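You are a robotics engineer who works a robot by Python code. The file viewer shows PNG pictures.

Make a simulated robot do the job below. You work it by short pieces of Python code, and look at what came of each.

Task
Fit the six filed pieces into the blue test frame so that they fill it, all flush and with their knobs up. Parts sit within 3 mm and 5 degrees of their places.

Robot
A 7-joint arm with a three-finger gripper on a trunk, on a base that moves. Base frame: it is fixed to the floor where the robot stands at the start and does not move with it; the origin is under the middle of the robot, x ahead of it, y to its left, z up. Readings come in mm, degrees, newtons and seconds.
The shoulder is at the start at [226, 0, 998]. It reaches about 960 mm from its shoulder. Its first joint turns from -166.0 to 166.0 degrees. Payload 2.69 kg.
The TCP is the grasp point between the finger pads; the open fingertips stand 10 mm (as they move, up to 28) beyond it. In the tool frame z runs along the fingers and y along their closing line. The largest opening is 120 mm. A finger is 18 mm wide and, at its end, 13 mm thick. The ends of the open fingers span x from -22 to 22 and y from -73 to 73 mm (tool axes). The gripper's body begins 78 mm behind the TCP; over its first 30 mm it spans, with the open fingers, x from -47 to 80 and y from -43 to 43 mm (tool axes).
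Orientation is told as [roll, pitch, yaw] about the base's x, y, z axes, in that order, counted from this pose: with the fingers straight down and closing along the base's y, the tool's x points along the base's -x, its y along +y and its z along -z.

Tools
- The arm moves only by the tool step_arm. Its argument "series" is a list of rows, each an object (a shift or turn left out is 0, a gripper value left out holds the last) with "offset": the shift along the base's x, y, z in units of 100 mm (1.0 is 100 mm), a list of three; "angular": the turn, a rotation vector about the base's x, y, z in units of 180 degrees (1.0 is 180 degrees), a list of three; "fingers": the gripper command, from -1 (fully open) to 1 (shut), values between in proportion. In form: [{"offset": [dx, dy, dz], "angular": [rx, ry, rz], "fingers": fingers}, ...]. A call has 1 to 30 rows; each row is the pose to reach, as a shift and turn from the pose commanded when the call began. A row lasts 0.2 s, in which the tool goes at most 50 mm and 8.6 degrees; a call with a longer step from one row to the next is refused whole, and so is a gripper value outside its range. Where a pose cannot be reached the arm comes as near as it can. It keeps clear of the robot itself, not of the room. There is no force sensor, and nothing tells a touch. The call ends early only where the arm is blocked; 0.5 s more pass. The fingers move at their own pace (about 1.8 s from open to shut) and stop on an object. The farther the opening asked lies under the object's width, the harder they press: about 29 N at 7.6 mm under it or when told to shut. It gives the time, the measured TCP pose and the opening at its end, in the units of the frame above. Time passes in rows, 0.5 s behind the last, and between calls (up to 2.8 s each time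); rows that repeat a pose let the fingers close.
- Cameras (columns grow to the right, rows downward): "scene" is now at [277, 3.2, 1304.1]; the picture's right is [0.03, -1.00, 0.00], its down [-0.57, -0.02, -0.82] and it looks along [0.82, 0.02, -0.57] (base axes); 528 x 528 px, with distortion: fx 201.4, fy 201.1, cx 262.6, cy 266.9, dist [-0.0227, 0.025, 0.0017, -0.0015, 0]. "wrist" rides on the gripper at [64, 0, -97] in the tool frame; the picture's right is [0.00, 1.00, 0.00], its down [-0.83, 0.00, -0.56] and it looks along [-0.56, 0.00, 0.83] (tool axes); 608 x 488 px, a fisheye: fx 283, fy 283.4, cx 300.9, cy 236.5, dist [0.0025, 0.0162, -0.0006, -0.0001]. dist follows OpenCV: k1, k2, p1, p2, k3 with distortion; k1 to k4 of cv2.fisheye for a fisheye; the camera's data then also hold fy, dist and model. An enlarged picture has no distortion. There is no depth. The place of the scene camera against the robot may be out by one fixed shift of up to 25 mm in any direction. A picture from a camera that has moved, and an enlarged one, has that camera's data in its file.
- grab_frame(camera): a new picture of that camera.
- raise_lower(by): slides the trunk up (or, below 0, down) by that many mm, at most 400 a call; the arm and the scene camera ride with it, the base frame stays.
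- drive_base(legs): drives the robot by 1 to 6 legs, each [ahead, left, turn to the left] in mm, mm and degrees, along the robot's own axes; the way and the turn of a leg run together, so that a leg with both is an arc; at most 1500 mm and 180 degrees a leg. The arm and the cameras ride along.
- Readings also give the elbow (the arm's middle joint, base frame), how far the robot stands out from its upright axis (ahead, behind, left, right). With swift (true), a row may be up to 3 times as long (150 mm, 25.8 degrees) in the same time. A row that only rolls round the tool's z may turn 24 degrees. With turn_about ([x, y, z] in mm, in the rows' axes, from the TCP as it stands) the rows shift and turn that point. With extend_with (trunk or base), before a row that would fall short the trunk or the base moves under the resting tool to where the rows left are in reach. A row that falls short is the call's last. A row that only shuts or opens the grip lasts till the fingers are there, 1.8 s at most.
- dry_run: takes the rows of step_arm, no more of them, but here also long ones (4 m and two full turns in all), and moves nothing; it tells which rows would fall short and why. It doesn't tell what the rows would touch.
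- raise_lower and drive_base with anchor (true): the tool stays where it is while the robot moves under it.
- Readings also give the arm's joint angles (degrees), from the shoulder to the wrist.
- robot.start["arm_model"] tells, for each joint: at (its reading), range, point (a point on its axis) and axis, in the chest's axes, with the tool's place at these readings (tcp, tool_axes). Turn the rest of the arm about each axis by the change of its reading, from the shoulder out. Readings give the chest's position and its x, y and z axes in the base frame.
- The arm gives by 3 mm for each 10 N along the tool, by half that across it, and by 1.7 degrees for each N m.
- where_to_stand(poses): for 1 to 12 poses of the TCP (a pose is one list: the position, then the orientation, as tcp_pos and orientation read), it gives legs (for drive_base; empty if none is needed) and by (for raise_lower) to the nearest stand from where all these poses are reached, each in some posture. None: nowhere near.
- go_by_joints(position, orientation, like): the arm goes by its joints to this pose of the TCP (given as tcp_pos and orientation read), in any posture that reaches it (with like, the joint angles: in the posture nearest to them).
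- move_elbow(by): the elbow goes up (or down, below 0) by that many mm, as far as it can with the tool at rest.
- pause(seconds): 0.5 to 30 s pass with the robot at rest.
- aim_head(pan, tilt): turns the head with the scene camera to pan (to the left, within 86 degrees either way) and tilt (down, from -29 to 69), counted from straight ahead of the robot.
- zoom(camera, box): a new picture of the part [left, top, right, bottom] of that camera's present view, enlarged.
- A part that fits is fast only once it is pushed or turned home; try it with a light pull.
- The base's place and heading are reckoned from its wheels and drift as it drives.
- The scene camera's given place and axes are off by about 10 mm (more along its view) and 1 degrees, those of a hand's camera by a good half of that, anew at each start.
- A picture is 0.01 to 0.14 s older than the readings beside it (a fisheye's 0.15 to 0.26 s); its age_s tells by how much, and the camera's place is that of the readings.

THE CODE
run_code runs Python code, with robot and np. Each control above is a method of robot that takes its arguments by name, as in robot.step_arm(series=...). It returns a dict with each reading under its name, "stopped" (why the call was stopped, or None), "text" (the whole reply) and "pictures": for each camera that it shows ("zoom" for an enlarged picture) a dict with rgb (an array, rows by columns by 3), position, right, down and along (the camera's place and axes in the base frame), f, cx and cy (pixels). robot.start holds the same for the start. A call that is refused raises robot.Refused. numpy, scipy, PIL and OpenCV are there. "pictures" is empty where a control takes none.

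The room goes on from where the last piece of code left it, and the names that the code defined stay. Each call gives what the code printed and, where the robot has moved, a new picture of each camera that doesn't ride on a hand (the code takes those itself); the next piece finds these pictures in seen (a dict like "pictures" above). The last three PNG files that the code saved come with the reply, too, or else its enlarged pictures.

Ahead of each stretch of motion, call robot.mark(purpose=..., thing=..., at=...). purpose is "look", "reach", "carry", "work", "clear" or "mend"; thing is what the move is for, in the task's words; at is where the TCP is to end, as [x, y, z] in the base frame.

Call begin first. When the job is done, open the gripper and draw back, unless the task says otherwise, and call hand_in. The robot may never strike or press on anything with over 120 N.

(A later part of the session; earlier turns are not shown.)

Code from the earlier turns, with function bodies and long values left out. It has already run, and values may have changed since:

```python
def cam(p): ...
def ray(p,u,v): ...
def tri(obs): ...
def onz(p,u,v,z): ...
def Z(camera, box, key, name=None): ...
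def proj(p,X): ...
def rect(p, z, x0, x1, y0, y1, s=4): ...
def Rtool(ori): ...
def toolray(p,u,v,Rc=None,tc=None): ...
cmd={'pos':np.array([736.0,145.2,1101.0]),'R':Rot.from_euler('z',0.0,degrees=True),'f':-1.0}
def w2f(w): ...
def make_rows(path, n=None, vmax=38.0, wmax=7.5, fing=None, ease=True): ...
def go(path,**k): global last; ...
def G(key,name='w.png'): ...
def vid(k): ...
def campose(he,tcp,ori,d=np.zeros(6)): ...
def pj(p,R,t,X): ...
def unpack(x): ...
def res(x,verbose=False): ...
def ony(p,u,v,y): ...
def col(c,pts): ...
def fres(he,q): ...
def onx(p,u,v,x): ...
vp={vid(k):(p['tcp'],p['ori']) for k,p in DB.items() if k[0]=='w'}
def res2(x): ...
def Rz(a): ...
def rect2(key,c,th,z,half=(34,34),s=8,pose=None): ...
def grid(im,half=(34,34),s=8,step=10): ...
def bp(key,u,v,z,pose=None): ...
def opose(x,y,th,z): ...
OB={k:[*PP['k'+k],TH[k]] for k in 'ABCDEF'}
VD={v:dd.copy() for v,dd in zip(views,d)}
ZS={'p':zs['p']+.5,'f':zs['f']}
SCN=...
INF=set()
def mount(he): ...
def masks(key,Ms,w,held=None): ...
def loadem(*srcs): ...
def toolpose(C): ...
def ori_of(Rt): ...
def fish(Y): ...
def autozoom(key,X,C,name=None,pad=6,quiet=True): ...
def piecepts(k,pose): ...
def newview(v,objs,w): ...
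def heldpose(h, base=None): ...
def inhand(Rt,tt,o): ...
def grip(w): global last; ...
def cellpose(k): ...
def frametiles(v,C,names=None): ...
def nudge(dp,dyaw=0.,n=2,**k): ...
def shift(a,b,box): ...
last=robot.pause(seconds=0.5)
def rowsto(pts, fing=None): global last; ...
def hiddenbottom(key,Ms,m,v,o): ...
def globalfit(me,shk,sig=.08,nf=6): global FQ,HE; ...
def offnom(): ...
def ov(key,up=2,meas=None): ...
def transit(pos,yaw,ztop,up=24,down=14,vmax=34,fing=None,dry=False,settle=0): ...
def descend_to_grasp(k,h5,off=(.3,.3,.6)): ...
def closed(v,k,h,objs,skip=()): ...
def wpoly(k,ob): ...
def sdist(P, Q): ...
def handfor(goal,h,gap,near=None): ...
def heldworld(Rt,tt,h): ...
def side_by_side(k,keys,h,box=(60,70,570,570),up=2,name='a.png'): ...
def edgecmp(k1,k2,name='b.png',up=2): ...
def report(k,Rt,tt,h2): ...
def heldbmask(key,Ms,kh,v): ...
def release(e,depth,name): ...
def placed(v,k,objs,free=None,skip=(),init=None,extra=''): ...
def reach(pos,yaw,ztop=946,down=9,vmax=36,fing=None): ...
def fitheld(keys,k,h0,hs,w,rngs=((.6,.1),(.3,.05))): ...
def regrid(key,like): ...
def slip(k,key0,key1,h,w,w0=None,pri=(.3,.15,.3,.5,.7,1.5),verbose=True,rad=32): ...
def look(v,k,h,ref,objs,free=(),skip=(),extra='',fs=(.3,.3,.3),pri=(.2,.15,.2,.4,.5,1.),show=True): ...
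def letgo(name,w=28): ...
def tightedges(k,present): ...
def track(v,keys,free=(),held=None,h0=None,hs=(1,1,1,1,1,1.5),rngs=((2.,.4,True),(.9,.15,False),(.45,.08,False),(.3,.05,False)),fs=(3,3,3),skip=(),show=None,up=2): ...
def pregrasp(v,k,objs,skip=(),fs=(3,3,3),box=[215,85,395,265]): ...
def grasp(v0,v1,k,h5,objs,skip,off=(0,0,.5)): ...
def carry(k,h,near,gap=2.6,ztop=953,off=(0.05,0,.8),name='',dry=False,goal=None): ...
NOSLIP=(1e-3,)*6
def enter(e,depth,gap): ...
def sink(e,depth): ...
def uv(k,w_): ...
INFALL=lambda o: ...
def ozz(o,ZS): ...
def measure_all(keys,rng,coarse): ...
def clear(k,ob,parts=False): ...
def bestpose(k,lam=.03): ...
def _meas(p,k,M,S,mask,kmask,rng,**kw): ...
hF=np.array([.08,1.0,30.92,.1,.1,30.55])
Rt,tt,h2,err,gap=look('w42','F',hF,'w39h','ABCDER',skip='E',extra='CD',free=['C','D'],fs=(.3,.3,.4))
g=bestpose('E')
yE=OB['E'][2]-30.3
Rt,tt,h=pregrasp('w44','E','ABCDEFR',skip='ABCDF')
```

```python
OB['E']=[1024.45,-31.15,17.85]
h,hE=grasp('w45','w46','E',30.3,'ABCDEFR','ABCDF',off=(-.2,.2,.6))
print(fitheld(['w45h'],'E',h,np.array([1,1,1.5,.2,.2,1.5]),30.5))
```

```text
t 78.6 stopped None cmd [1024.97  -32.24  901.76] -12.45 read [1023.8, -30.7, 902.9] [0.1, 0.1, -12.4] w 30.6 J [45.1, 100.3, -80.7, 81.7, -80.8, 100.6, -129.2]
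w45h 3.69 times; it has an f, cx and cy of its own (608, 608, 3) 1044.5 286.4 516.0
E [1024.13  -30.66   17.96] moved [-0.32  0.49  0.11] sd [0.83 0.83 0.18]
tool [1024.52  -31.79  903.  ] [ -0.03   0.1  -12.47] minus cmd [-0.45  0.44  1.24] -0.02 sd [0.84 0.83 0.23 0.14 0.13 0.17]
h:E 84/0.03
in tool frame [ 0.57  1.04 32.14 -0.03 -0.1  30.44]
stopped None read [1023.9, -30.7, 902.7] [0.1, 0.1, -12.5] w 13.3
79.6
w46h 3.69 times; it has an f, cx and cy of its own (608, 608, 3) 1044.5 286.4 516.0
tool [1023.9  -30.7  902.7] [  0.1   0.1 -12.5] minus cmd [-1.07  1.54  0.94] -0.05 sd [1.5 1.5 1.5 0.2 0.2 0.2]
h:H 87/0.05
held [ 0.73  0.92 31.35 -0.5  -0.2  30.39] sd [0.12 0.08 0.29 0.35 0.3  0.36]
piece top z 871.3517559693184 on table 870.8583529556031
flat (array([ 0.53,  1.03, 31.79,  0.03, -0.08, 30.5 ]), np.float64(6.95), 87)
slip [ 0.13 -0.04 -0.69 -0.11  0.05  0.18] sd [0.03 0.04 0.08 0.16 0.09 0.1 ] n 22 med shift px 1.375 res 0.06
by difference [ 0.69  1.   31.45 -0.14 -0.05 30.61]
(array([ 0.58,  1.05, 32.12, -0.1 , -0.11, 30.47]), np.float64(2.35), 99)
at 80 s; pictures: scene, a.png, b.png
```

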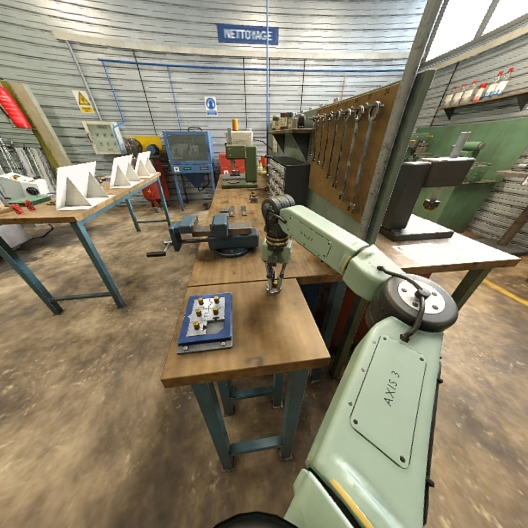

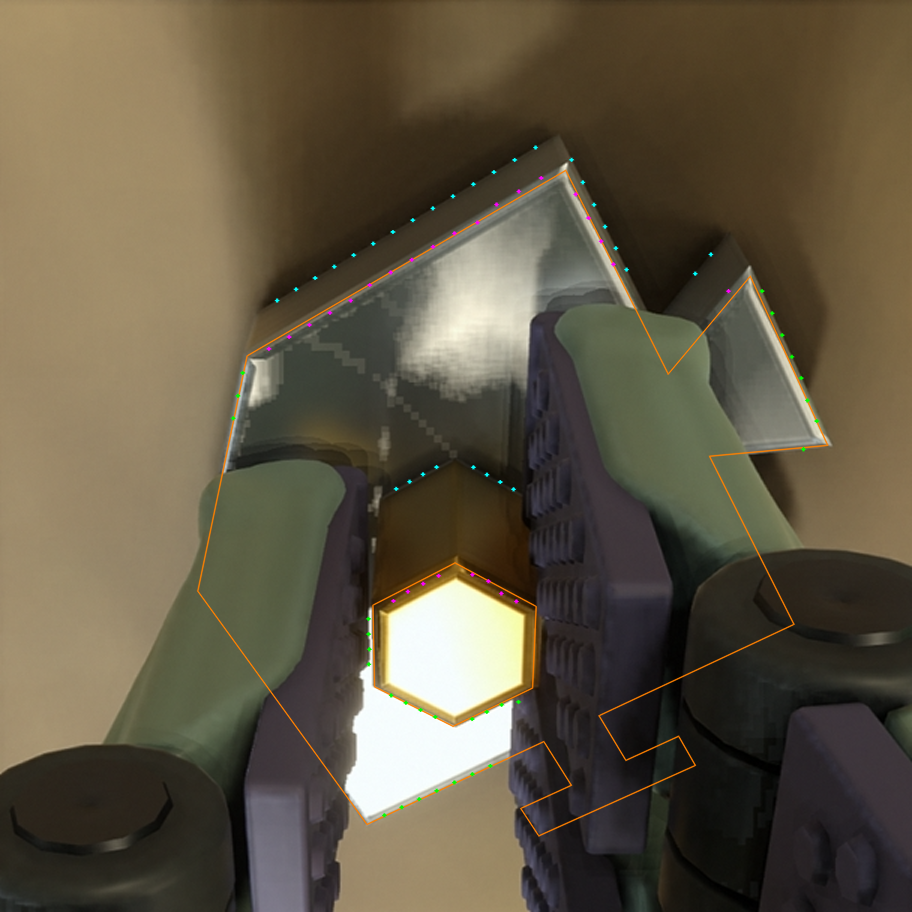

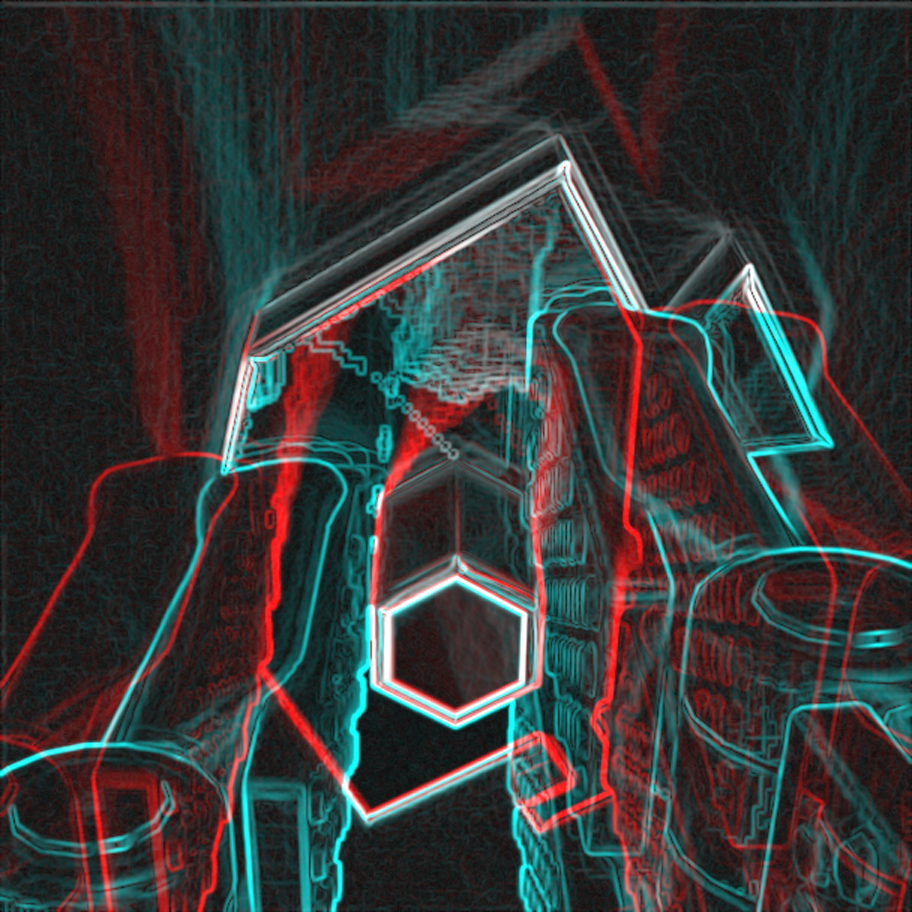

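```python
hE=np.array([.68,.98,31.47,-.15,-.07,30.5])
OB['E1']=list(OB['E'])
for v in SCN: SCN[v]=[('E1' if o=='E' else o) for o in SCN[v]]
Q=carry('E',hE,-21,name='filed piece with the chamfer, to the near right corner of the test frame',off=(0.,0.15,.5),gap=2.4)
Rt,tt,h2,err,gap=look('w47','E',hE,'w46h','ABCDFR',free=['F','D'],extra='CD',pri=NOSLIP,fs=(.08,.08,.15));offnom();edgecmp('w46h','w47h',up=1.5)
print('E now',uv('E',heldworld(Rt,tt,h2)[0]))
```

```text
goal [848.81 132.94   8.66] minus nominal [ 0.36  0.   -0.05] {'R': 0.43, 'D': 0.42, 'C': 0.77, 'F': 0.42, 'B': 27.87, 'A': 39.61} hand [849.07 131.63 924.28] -21.923687729983456
17 every row is in reach
t 83.2 stopped None cmd [849.07 131.63 924.28] -21.92 read [849.6, 131.4, 924.3] [-0.1, -0.2, -21.4] w 13.3 J [42.4, 106.5, -74.9, 114.8, -68.9, 96.3, -82.7]
w47h 3.69 times; it has an f, cx and cy of its own (608, 608, 3) 1044.5 286.4 516.0
slip [-0.  0. -0.  0. -0.  0.] sd [0. 0. 0. 0. 0. 0.] n 35 med shift px 0.25 res 0.25
F [894.29 139.92   8.9 ] moved [ 0.   -0.01  0.  ] sd [0.08 0.07 0.15]
D [842.04 178.37   8.64] moved [ 0.06 -0.04  0.05] sd [0.06 0.06 0.13]
tool [848.73 132.73 924.68] [ -0.23  -0.28 -21.5 ] minus cmd [-0.34  1.11  0.4 ] 0.42 sd [0.07 0.11 0.08 0.08 0.07 0.03]
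h:D 19/0.15 h:R 17/0.04 h:H 87/0.05 r0:C 29/0.10 r0:D 77/0.07 r0:R 52/0.03 r1:D 26/0.12 r1:F 8/0.01 r1:R 42/0.04 r2:A 8/0.11 r2:C 30/0.06 r2:D 13/0.03 r2:R 18/0.04 r3:F 8/0.04 r3:R 10/0.02 C:A 8/0.12 C:C 32/0.10 C:D 39/0.06 D:C 19/0.05 D:D 79/0.08 D:R 7/0.02
held [ 0.68  0.98 31.47 -0.15 -0.07 30.5 ] sd [0.02 0.02 0.02 0.02 0.02 0.02]
piece [848.61 133.68   9.  ] gap 2.3 tilt [-0.3  0.2] best minus piece [ 0.2  -0.76 -0.36] nominal minus piece [-0.17 -0.75 -0.3 ] clearance {'R': 0.66, 'D': -0.39, 'C': 0.58, 'F': -0.46, 'B': 27.95, 'A': 39.39} at best {'R': 0.41, 'D': 0.4, 'C': 0.78, 'F': 0.4, 'B': 27.86, 'A': 39.6}
A off nominal (u,v,deg) [-0.12  0.    0.44]
B off nominal (u,v,deg) [ 0.18  0.19 -0.04]
C off nominal (u,v,deg) [-0.15  0.21  0.11]
D off nominal (u,v,deg) [ 0.12  0.55 -0.06]
F off nominal (u,v,deg) [0.03 0.38 0.2 ]
E now [-0.71  0.28  0.3 ]
at 83 s; pictures: scene, a.png, b.png
```

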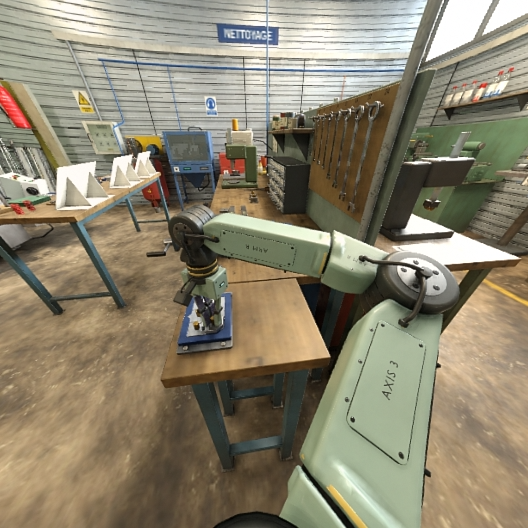

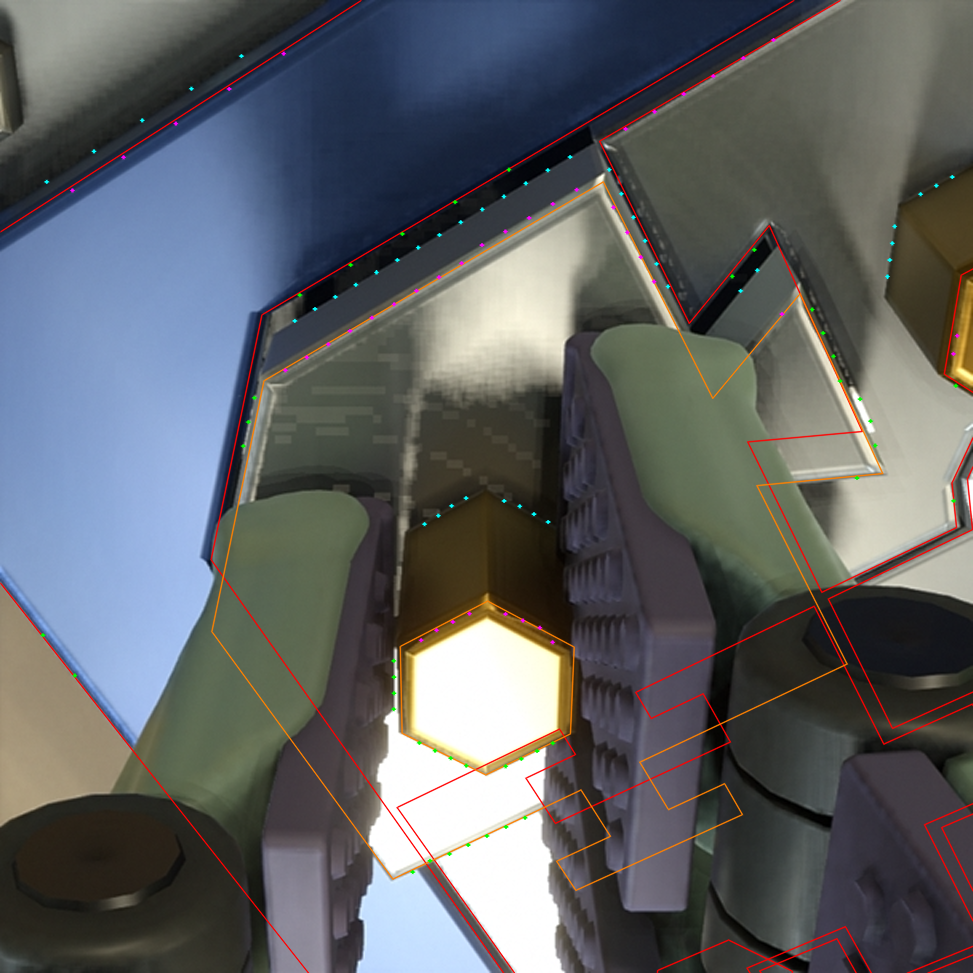

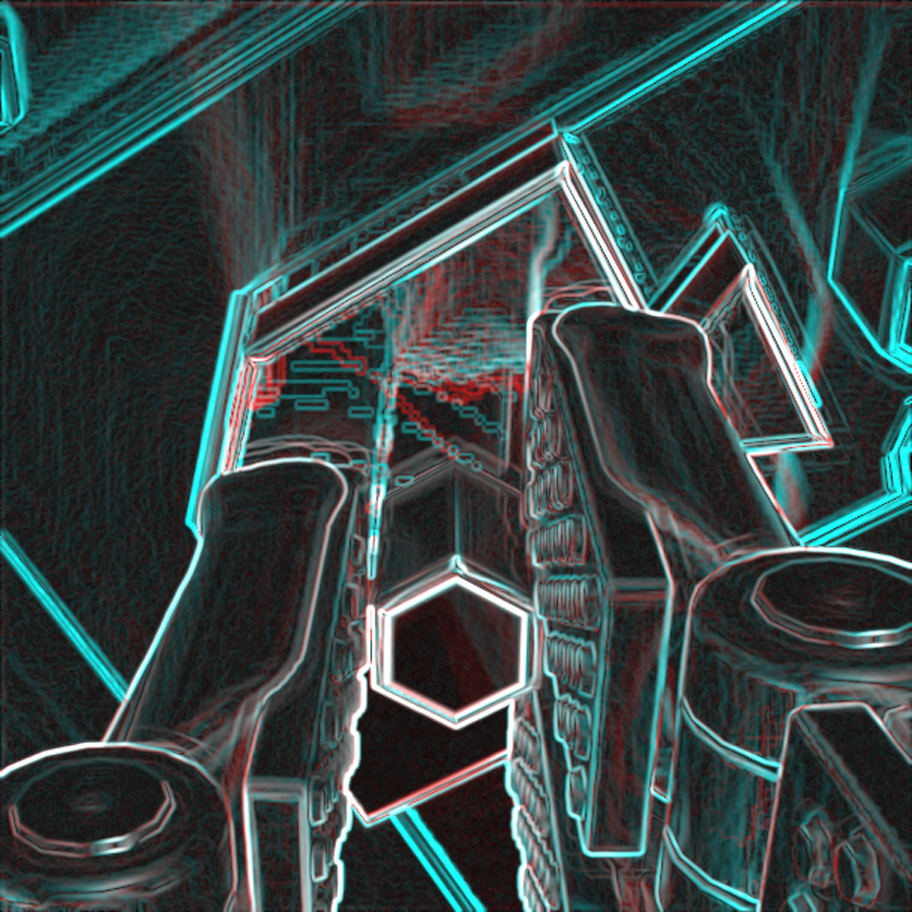

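```python
e=np.array([0.,-.25,0,-.2]);rowsto([tuple(e+[0,0,z,0]) for z in (-.7,-1.6,-2.4,-3.2,-3.8,-3.8,-3.8)])
Rt,tt,h2,err,gap=look('w48','E',hE,'w47h','ABCDFR',extra='CD');print('E now',uv('E',heldworld(Rt,tt,h2)[0]))
```

```text
t 84.7 stopped None cmd [849.07 131.38 920.48] -22.12 read [848.6, 132.0, 920.8] [-0.2, -0.3, -22.0] w 13.3 J [42.5, 106.4, -75.2, 115.0, -69.1, 96.0, -82.1]
w48h 3.69 times; it has an f, cx and cy of its own (608, 608, 3) 1044.5 286.4 516.0
slip [-0.01  0.01  0.03 -0.03  0.02  0.01] sd [0.02 0.02 0.06 0.12 0.06 0.06] n 36 med shift px 0.0 res 0.03
tool [848.45 132.28 921.07] [ -0.23  -0.26 -22.01] minus cmd [-0.62  0.9   0.59] 0.11 sd [0.06 0.06 0.08 0.06 0.06 0.03]
h:D 13/0.03 h:R 13/0.02 h:H 65/0.12 r0:C 30/0.10 r0:D 76/0.07 r0:R 52/0.04 r1:D 21/0.06 r1:F 8/0.03 r1:R 37/0.03 r2:A 9/0.17 r2:C 29/0.07 r2:D 12/0.04 r2:R 18/0.04 r3:F 8/0.04 r3:R 9/0.02 C:A 9/0.12 C:C 32/0.11 C:D 38/0.04 D:C 19/0.03 D:D 76/0.08 D:R 6/0.03
held [ 0.67  0.99 31.49 -0.18 -0.05 30.51] sd [0.02 0.02 0.02 0.02 0.02 0.02]
piece [848.34 133.24   8.5 ] gap -1.34 tilt [-0.27  0.16] best minus piece [ 0.48 -0.32  0.15] nominal minus piece [ 0.1  -0.31  0.2 ] clearance {'R': 0.42, 'D': -0.0, 'C': 0.81, 'F': 0.0, 'B': 28.26, 'A': 39.87} at best {'R': 0.41, 'D': 0.4, 'C': 0.78, 'F': 0.4, 'B': 27.86, 'A': 39.6}
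E now [-0.32 -0.05 -0.2 ]
at 85 s; pictures: scene, a.png
```

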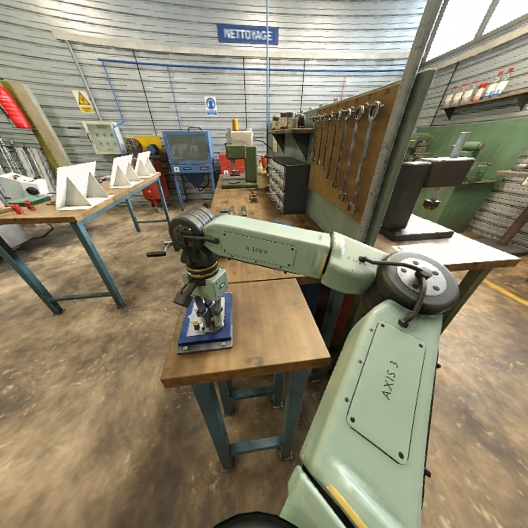

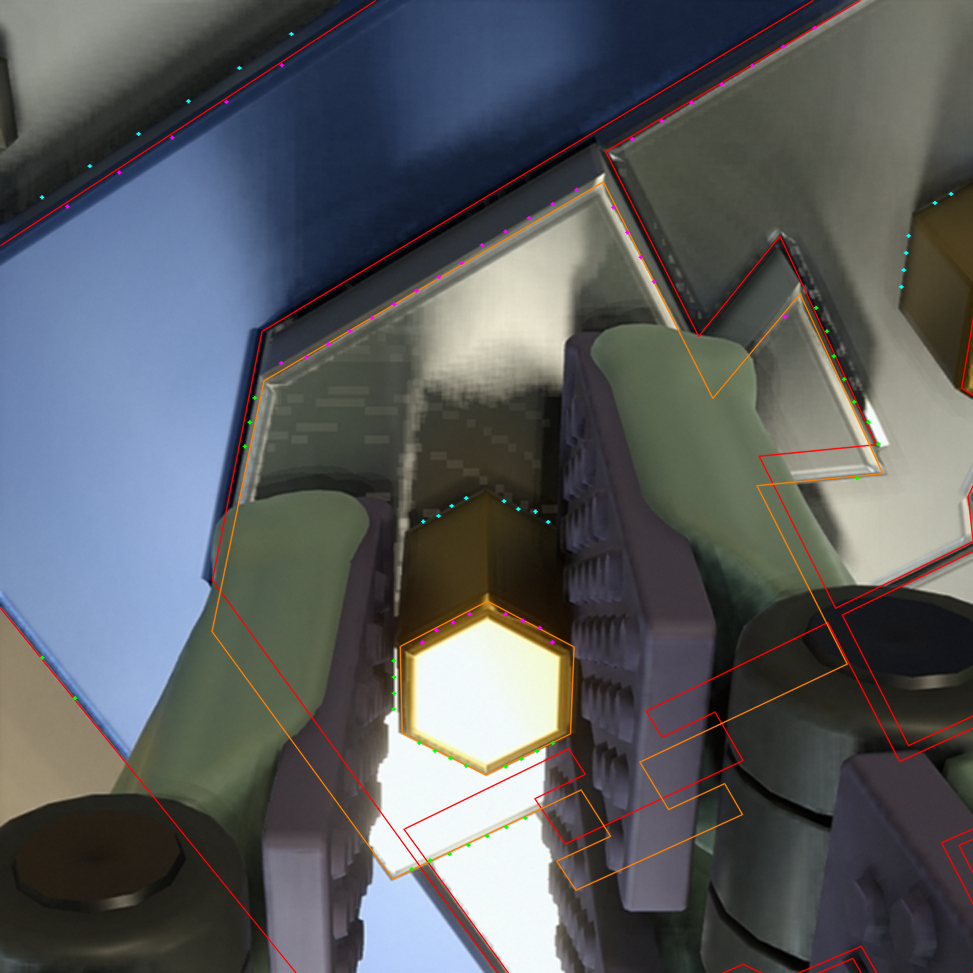

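```python
e=np.array([.15,-.2,0,0.05]);rowsto([tuple(e+[0,0,z,0]) for z in (-1.2,-3.5,-6.5,-9.3,-10.8,-10.8,-10.8)])
Rt,tt,h2,err,gap=look('w49','E',hE,'w47h','ABCDFR',extra='CD',free=['D'],fs=(.3,.3,.4));print('E now',uv('E',heldworld(Rt,tt,h2)[0]))
```

```text
t 86.2 stopped None cmd [849.22 131.18 909.68] -22.07 read [849.4, 132.2, 910.3] [0.1, -0.2, -22.0] w 13.3 J [42.8, 105.6, -76.1, 115.9, -70.2, 95.1, -82.0]
w49h 3.69 times; it has an f, cx and cy of its own (608, 608, 3) 1044.5 286.4 516.0
slip [-0.06  0.05  0.1  -0.11  0.03  0.12] sd [0.02 0.02 0.07 0.13 0.07 0.07] n 31 med shift px 0.25 res 0.1
D [841.81 178.18   8.66] moved [-0.24 -0.19  0.01] sd [0.1  0.09 0.28]
tool [848.41 131.49 910.61] [  0.06  -0.23 -21.97] minus cmd [-0.81  0.31  0.93] 0.1 sd [0.1  0.13 0.1  0.11 0.07 0.04]
h:D 11/0.02 h:F 5/0.02 h:R 11/0.03 h:H 64/0.11 r0:C 29/0.08 r0:D 75/0.04 r0:R 52/0.04 r1:D 16/0.05 r1:F 10/0.04 r1:R 36/0.02 r2:A 8/0.15 r2:C 28/0.07 r2:D 11/0.02 r2:R 18/0.05 r3:F 12/0.06 r3:R 10/0.02 C:A 8/0.14 C:C 30/0.12 C:D 37/0.03 D:C 16/0.03 D:D 75/0.08 D:R 8/0.05
held [ 0.62  1.03 31.56 -0.26 -0.04 30.62] sd [0.02 0.02 0.02 0.02 0.02 0.02]
piece [848.43 132.7    8.65] gap -11.87 tilt [-0.38 -0.19] best minus piece [0.38 0.13 0.08] nominal minus piece [0.01 0.24 0.06] clearance {'R': 0.24, 'D': 0.24, 'C': 1.16, 'F': 0.02, 'B': 28.28, 'A': 40.06} at best {'R': 0.33, 'D': 0.36, 'C': 0.86, 'F': 0.42, 'B': 27.89, 'A': 39.66}
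E now [ 0.23 -0.05 -0.06]
at 86 s; pictures: scene, a.png
```

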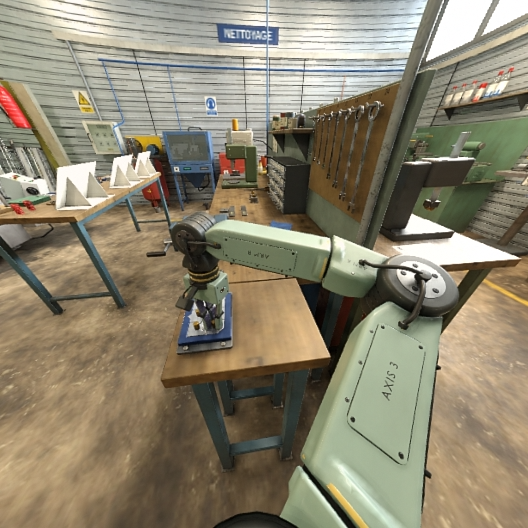

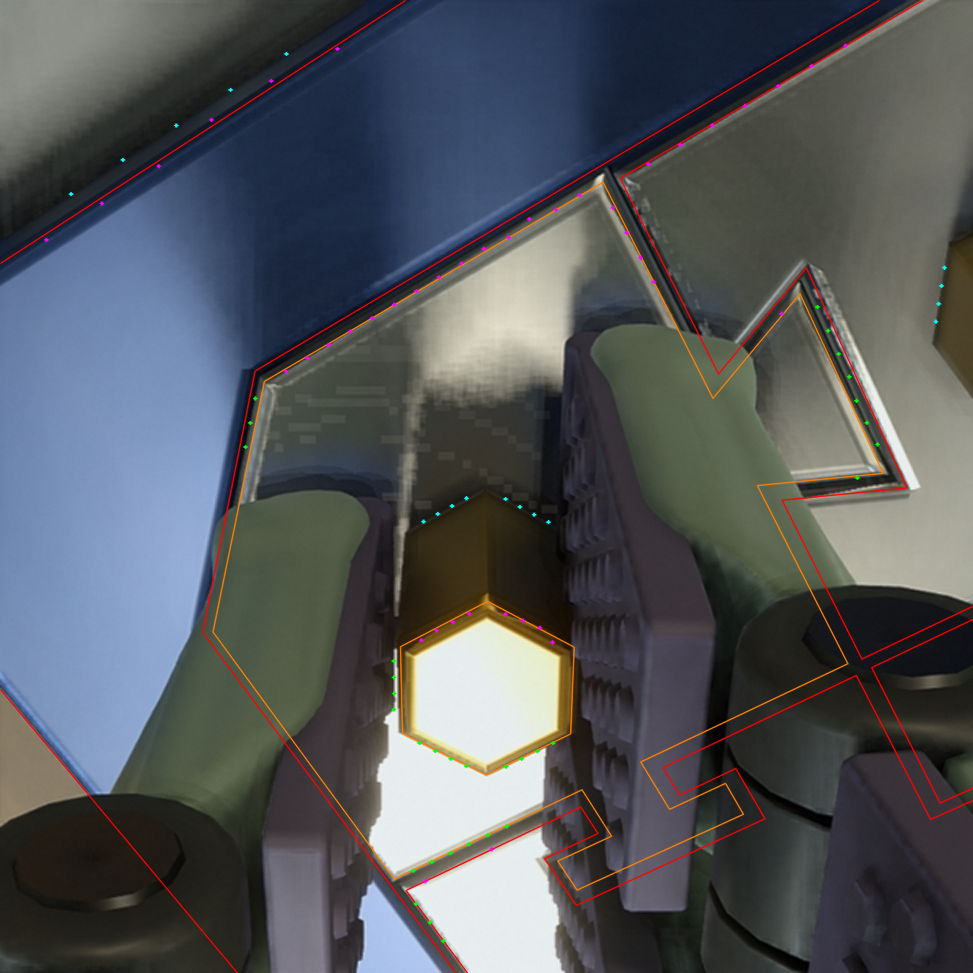

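```python
tgt=np.array([800.,140.,1025.]);d_=tgt-cmd['pos']
robot.mark(purpose='clear',thing='filed piece with the chamfer, and the filled test frame',at=[float(x) for x in tgt])
pts=[(0,0,0,0),(0,0,9,0),(0,0,27,0),(d_[0]*.12,d_[1]*.12,50,2),(d_[0]*.35,d_[1]*.35,73,6),(d_[0]*.62,d_[1]*.62,92,11),(d_[0]*.84,d_[1]*.84,106,15),(d_[0]*.96,d_[1]*.96,d_[2]-2.5,17.4),(d_[0],d_[1],d_[2],18),(d_[0],d_[1],d_[2],18)]
rowsto(pts,fing=[w2f(25)]*3+[w2f(40)]+[-1.]*6)
INF.add('E');OB['E']=[848.43,132.7,8.65]
v='w50';C=newview(v,'ABCDEFR',last['width']);G(v,'w.png');VD[v][:3]=cmd['pos']-vp[v][0]
ks=frametiles(v,C)+[autozoom(v+o,piecepts(o,opose(*OB[o],ZS['i'])),C) for o in 'ABCDEF']
Rf,tf=opose(*OB['R'],ZS['f']);autozoom(v+'all',np.array([(a,b,z) for a in(-66,66) for b in(-88,88) for z in(0,20)])@Rf.T+tf,C,name='a.png')
Rt,tt,_=track(v,ks,free=list('ABCDEF'),fs=(.6,.6,1));offnom()
Z('scene',[168,280,248,360],'s50','b.png');
```

```text
t 88.6 stopped None cmd [ 800.  140. 1025.] -4.07 read [798.9, 141.4, 1025.2] [0.3, -0.2, -4.2] w 120.3 J [41.7, 111.5, -61.1, 113.2, -58.0, 105.3, -94.3]
A [932.52 192.32   9.03] moved [ 0.11 -0.12 -0.12] sd [0.07 0.05 0.19]
B [939.71 146.58   8.51] moved [ 0.11 -0.13 -0.15] sd [0.07 0.05 0.25]
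C [887.3  185.51   8.93] moved [ 0.16 -0.04  0.11] sd [0.06 0.05 0.15]
D [841.86 178.17   8.45] moved [ 0.05 -0.01 -0.2 ] sd [0.07 0.06 0.19]
E [848.46 132.52   8.81] moved [ 0.03 -0.18  0.16] sd [0.07 0.06 0.18]
F [894.25 139.79   8.67] moved [-0.04 -0.14 -0.24] sd [0.06 0.05 0.16]
tool [ 799.48  140.65 1024.61] [ 0.12 -0.19 -4.09] minus cmd [-0.52  0.65 -0.39] -0.01 sd [0.12 0.17 0.13 0.05 0.04 0.03]
r0:C 51/0.07 r0:D 106/0.09 r0:E 59/0.04 r0:F 33/0.08 r0:R 47/0.02 r1:C 16/0.10 r1:D 33/0.14 r1:E 120/0.05 r1:F 73/0.07 r1:R 48/0.04 r2:A 107/0.05 r2:B 31/0.05 r2:C 99/0.04 r2:F 27/0.03 r2:R 34/0.06 r3:A 22/0.04 r3:B 93/0.07 r3:C 20/0.04 r3:F 86/0.06 r3:R 32/0.03 A:A 107/0.05 A:B 45/0.09 A:C 83/0.05 A:F 26/0.04 A:R 16/0.05 B:A 32/0.05 B:B 92/0.07 B:C 26/0.05 B:F 75/0.06 B:R 22/0.03 C:A 44/0.09 C:B 11/-1.00 C:C 116/0.06 C:D 51/0.05 C:E 15/0.11 C:F 31/0.06 D:C 20/0.07 D:D 106/0.08 D:E 34/0.08 D:F 8/-1.00 E:C 13/0.09 E:D 35/0.10 E:E 120/0.06 E:F 45/0.06 F:A 13/0.07 F:B 38/0.06 F:C 34/0.05 F:D 17/0.07 F:E 68/0.04 F:F 117/0.06
A off nominal (u,v,deg) [0.02 0.09 0.32]
B off nominal (u,v,deg) [ 0.32  0.28 -0.19]
C off nominal (u,v,deg) [-0.09  0.36  0.22]
D off nominal (u,v,deg) [ 0.29  0.33 -0.25]
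E off nominal (u,v,deg) [ 0.41 -0.04  0.11]
F off nominal (u,v,deg) [ 0.16  0.32 -0.04]
s50 6.57 times; it has an f, cx and cy of its own (528, 528, 3) 1324.0 623.1 -85.9
at 89 s; pictures: scene, w.png, a.png, b.png
```

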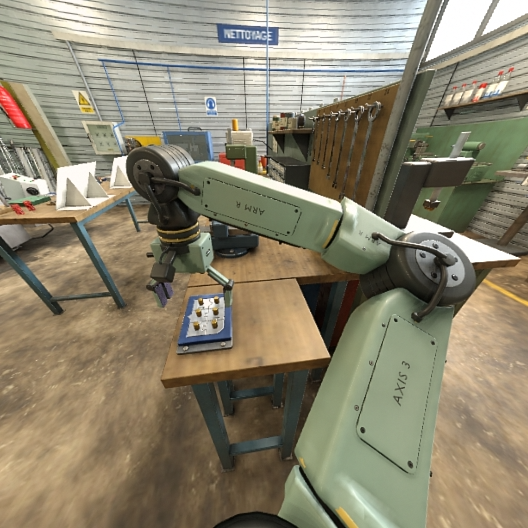

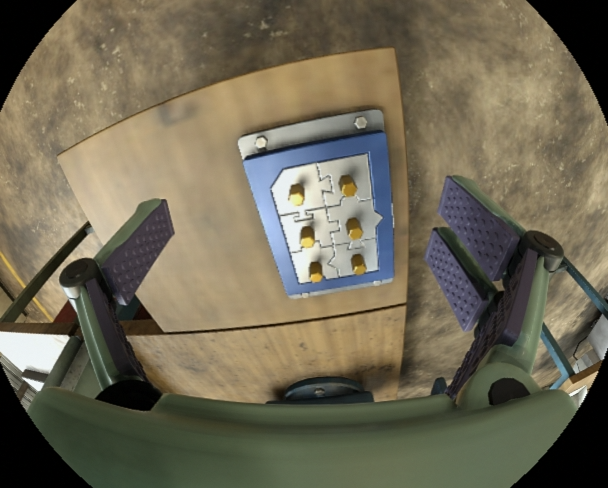

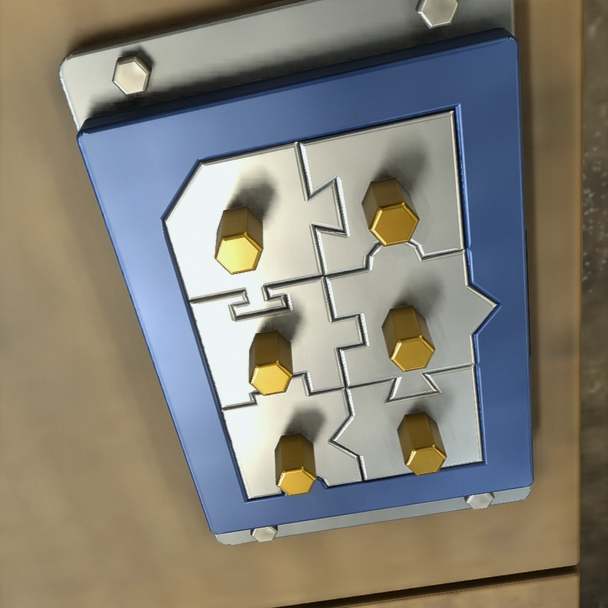

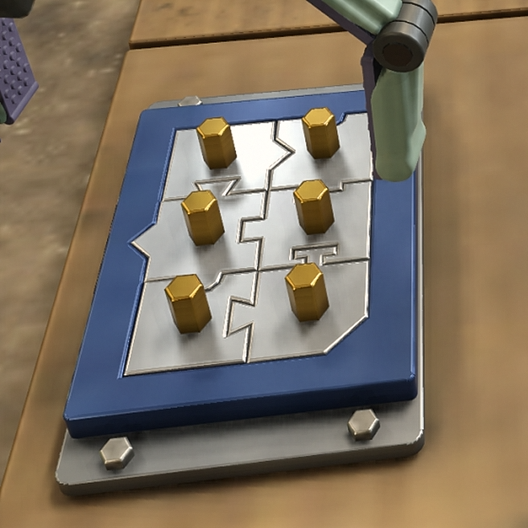

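Request:
hand_in()

```text
Handed in.
```

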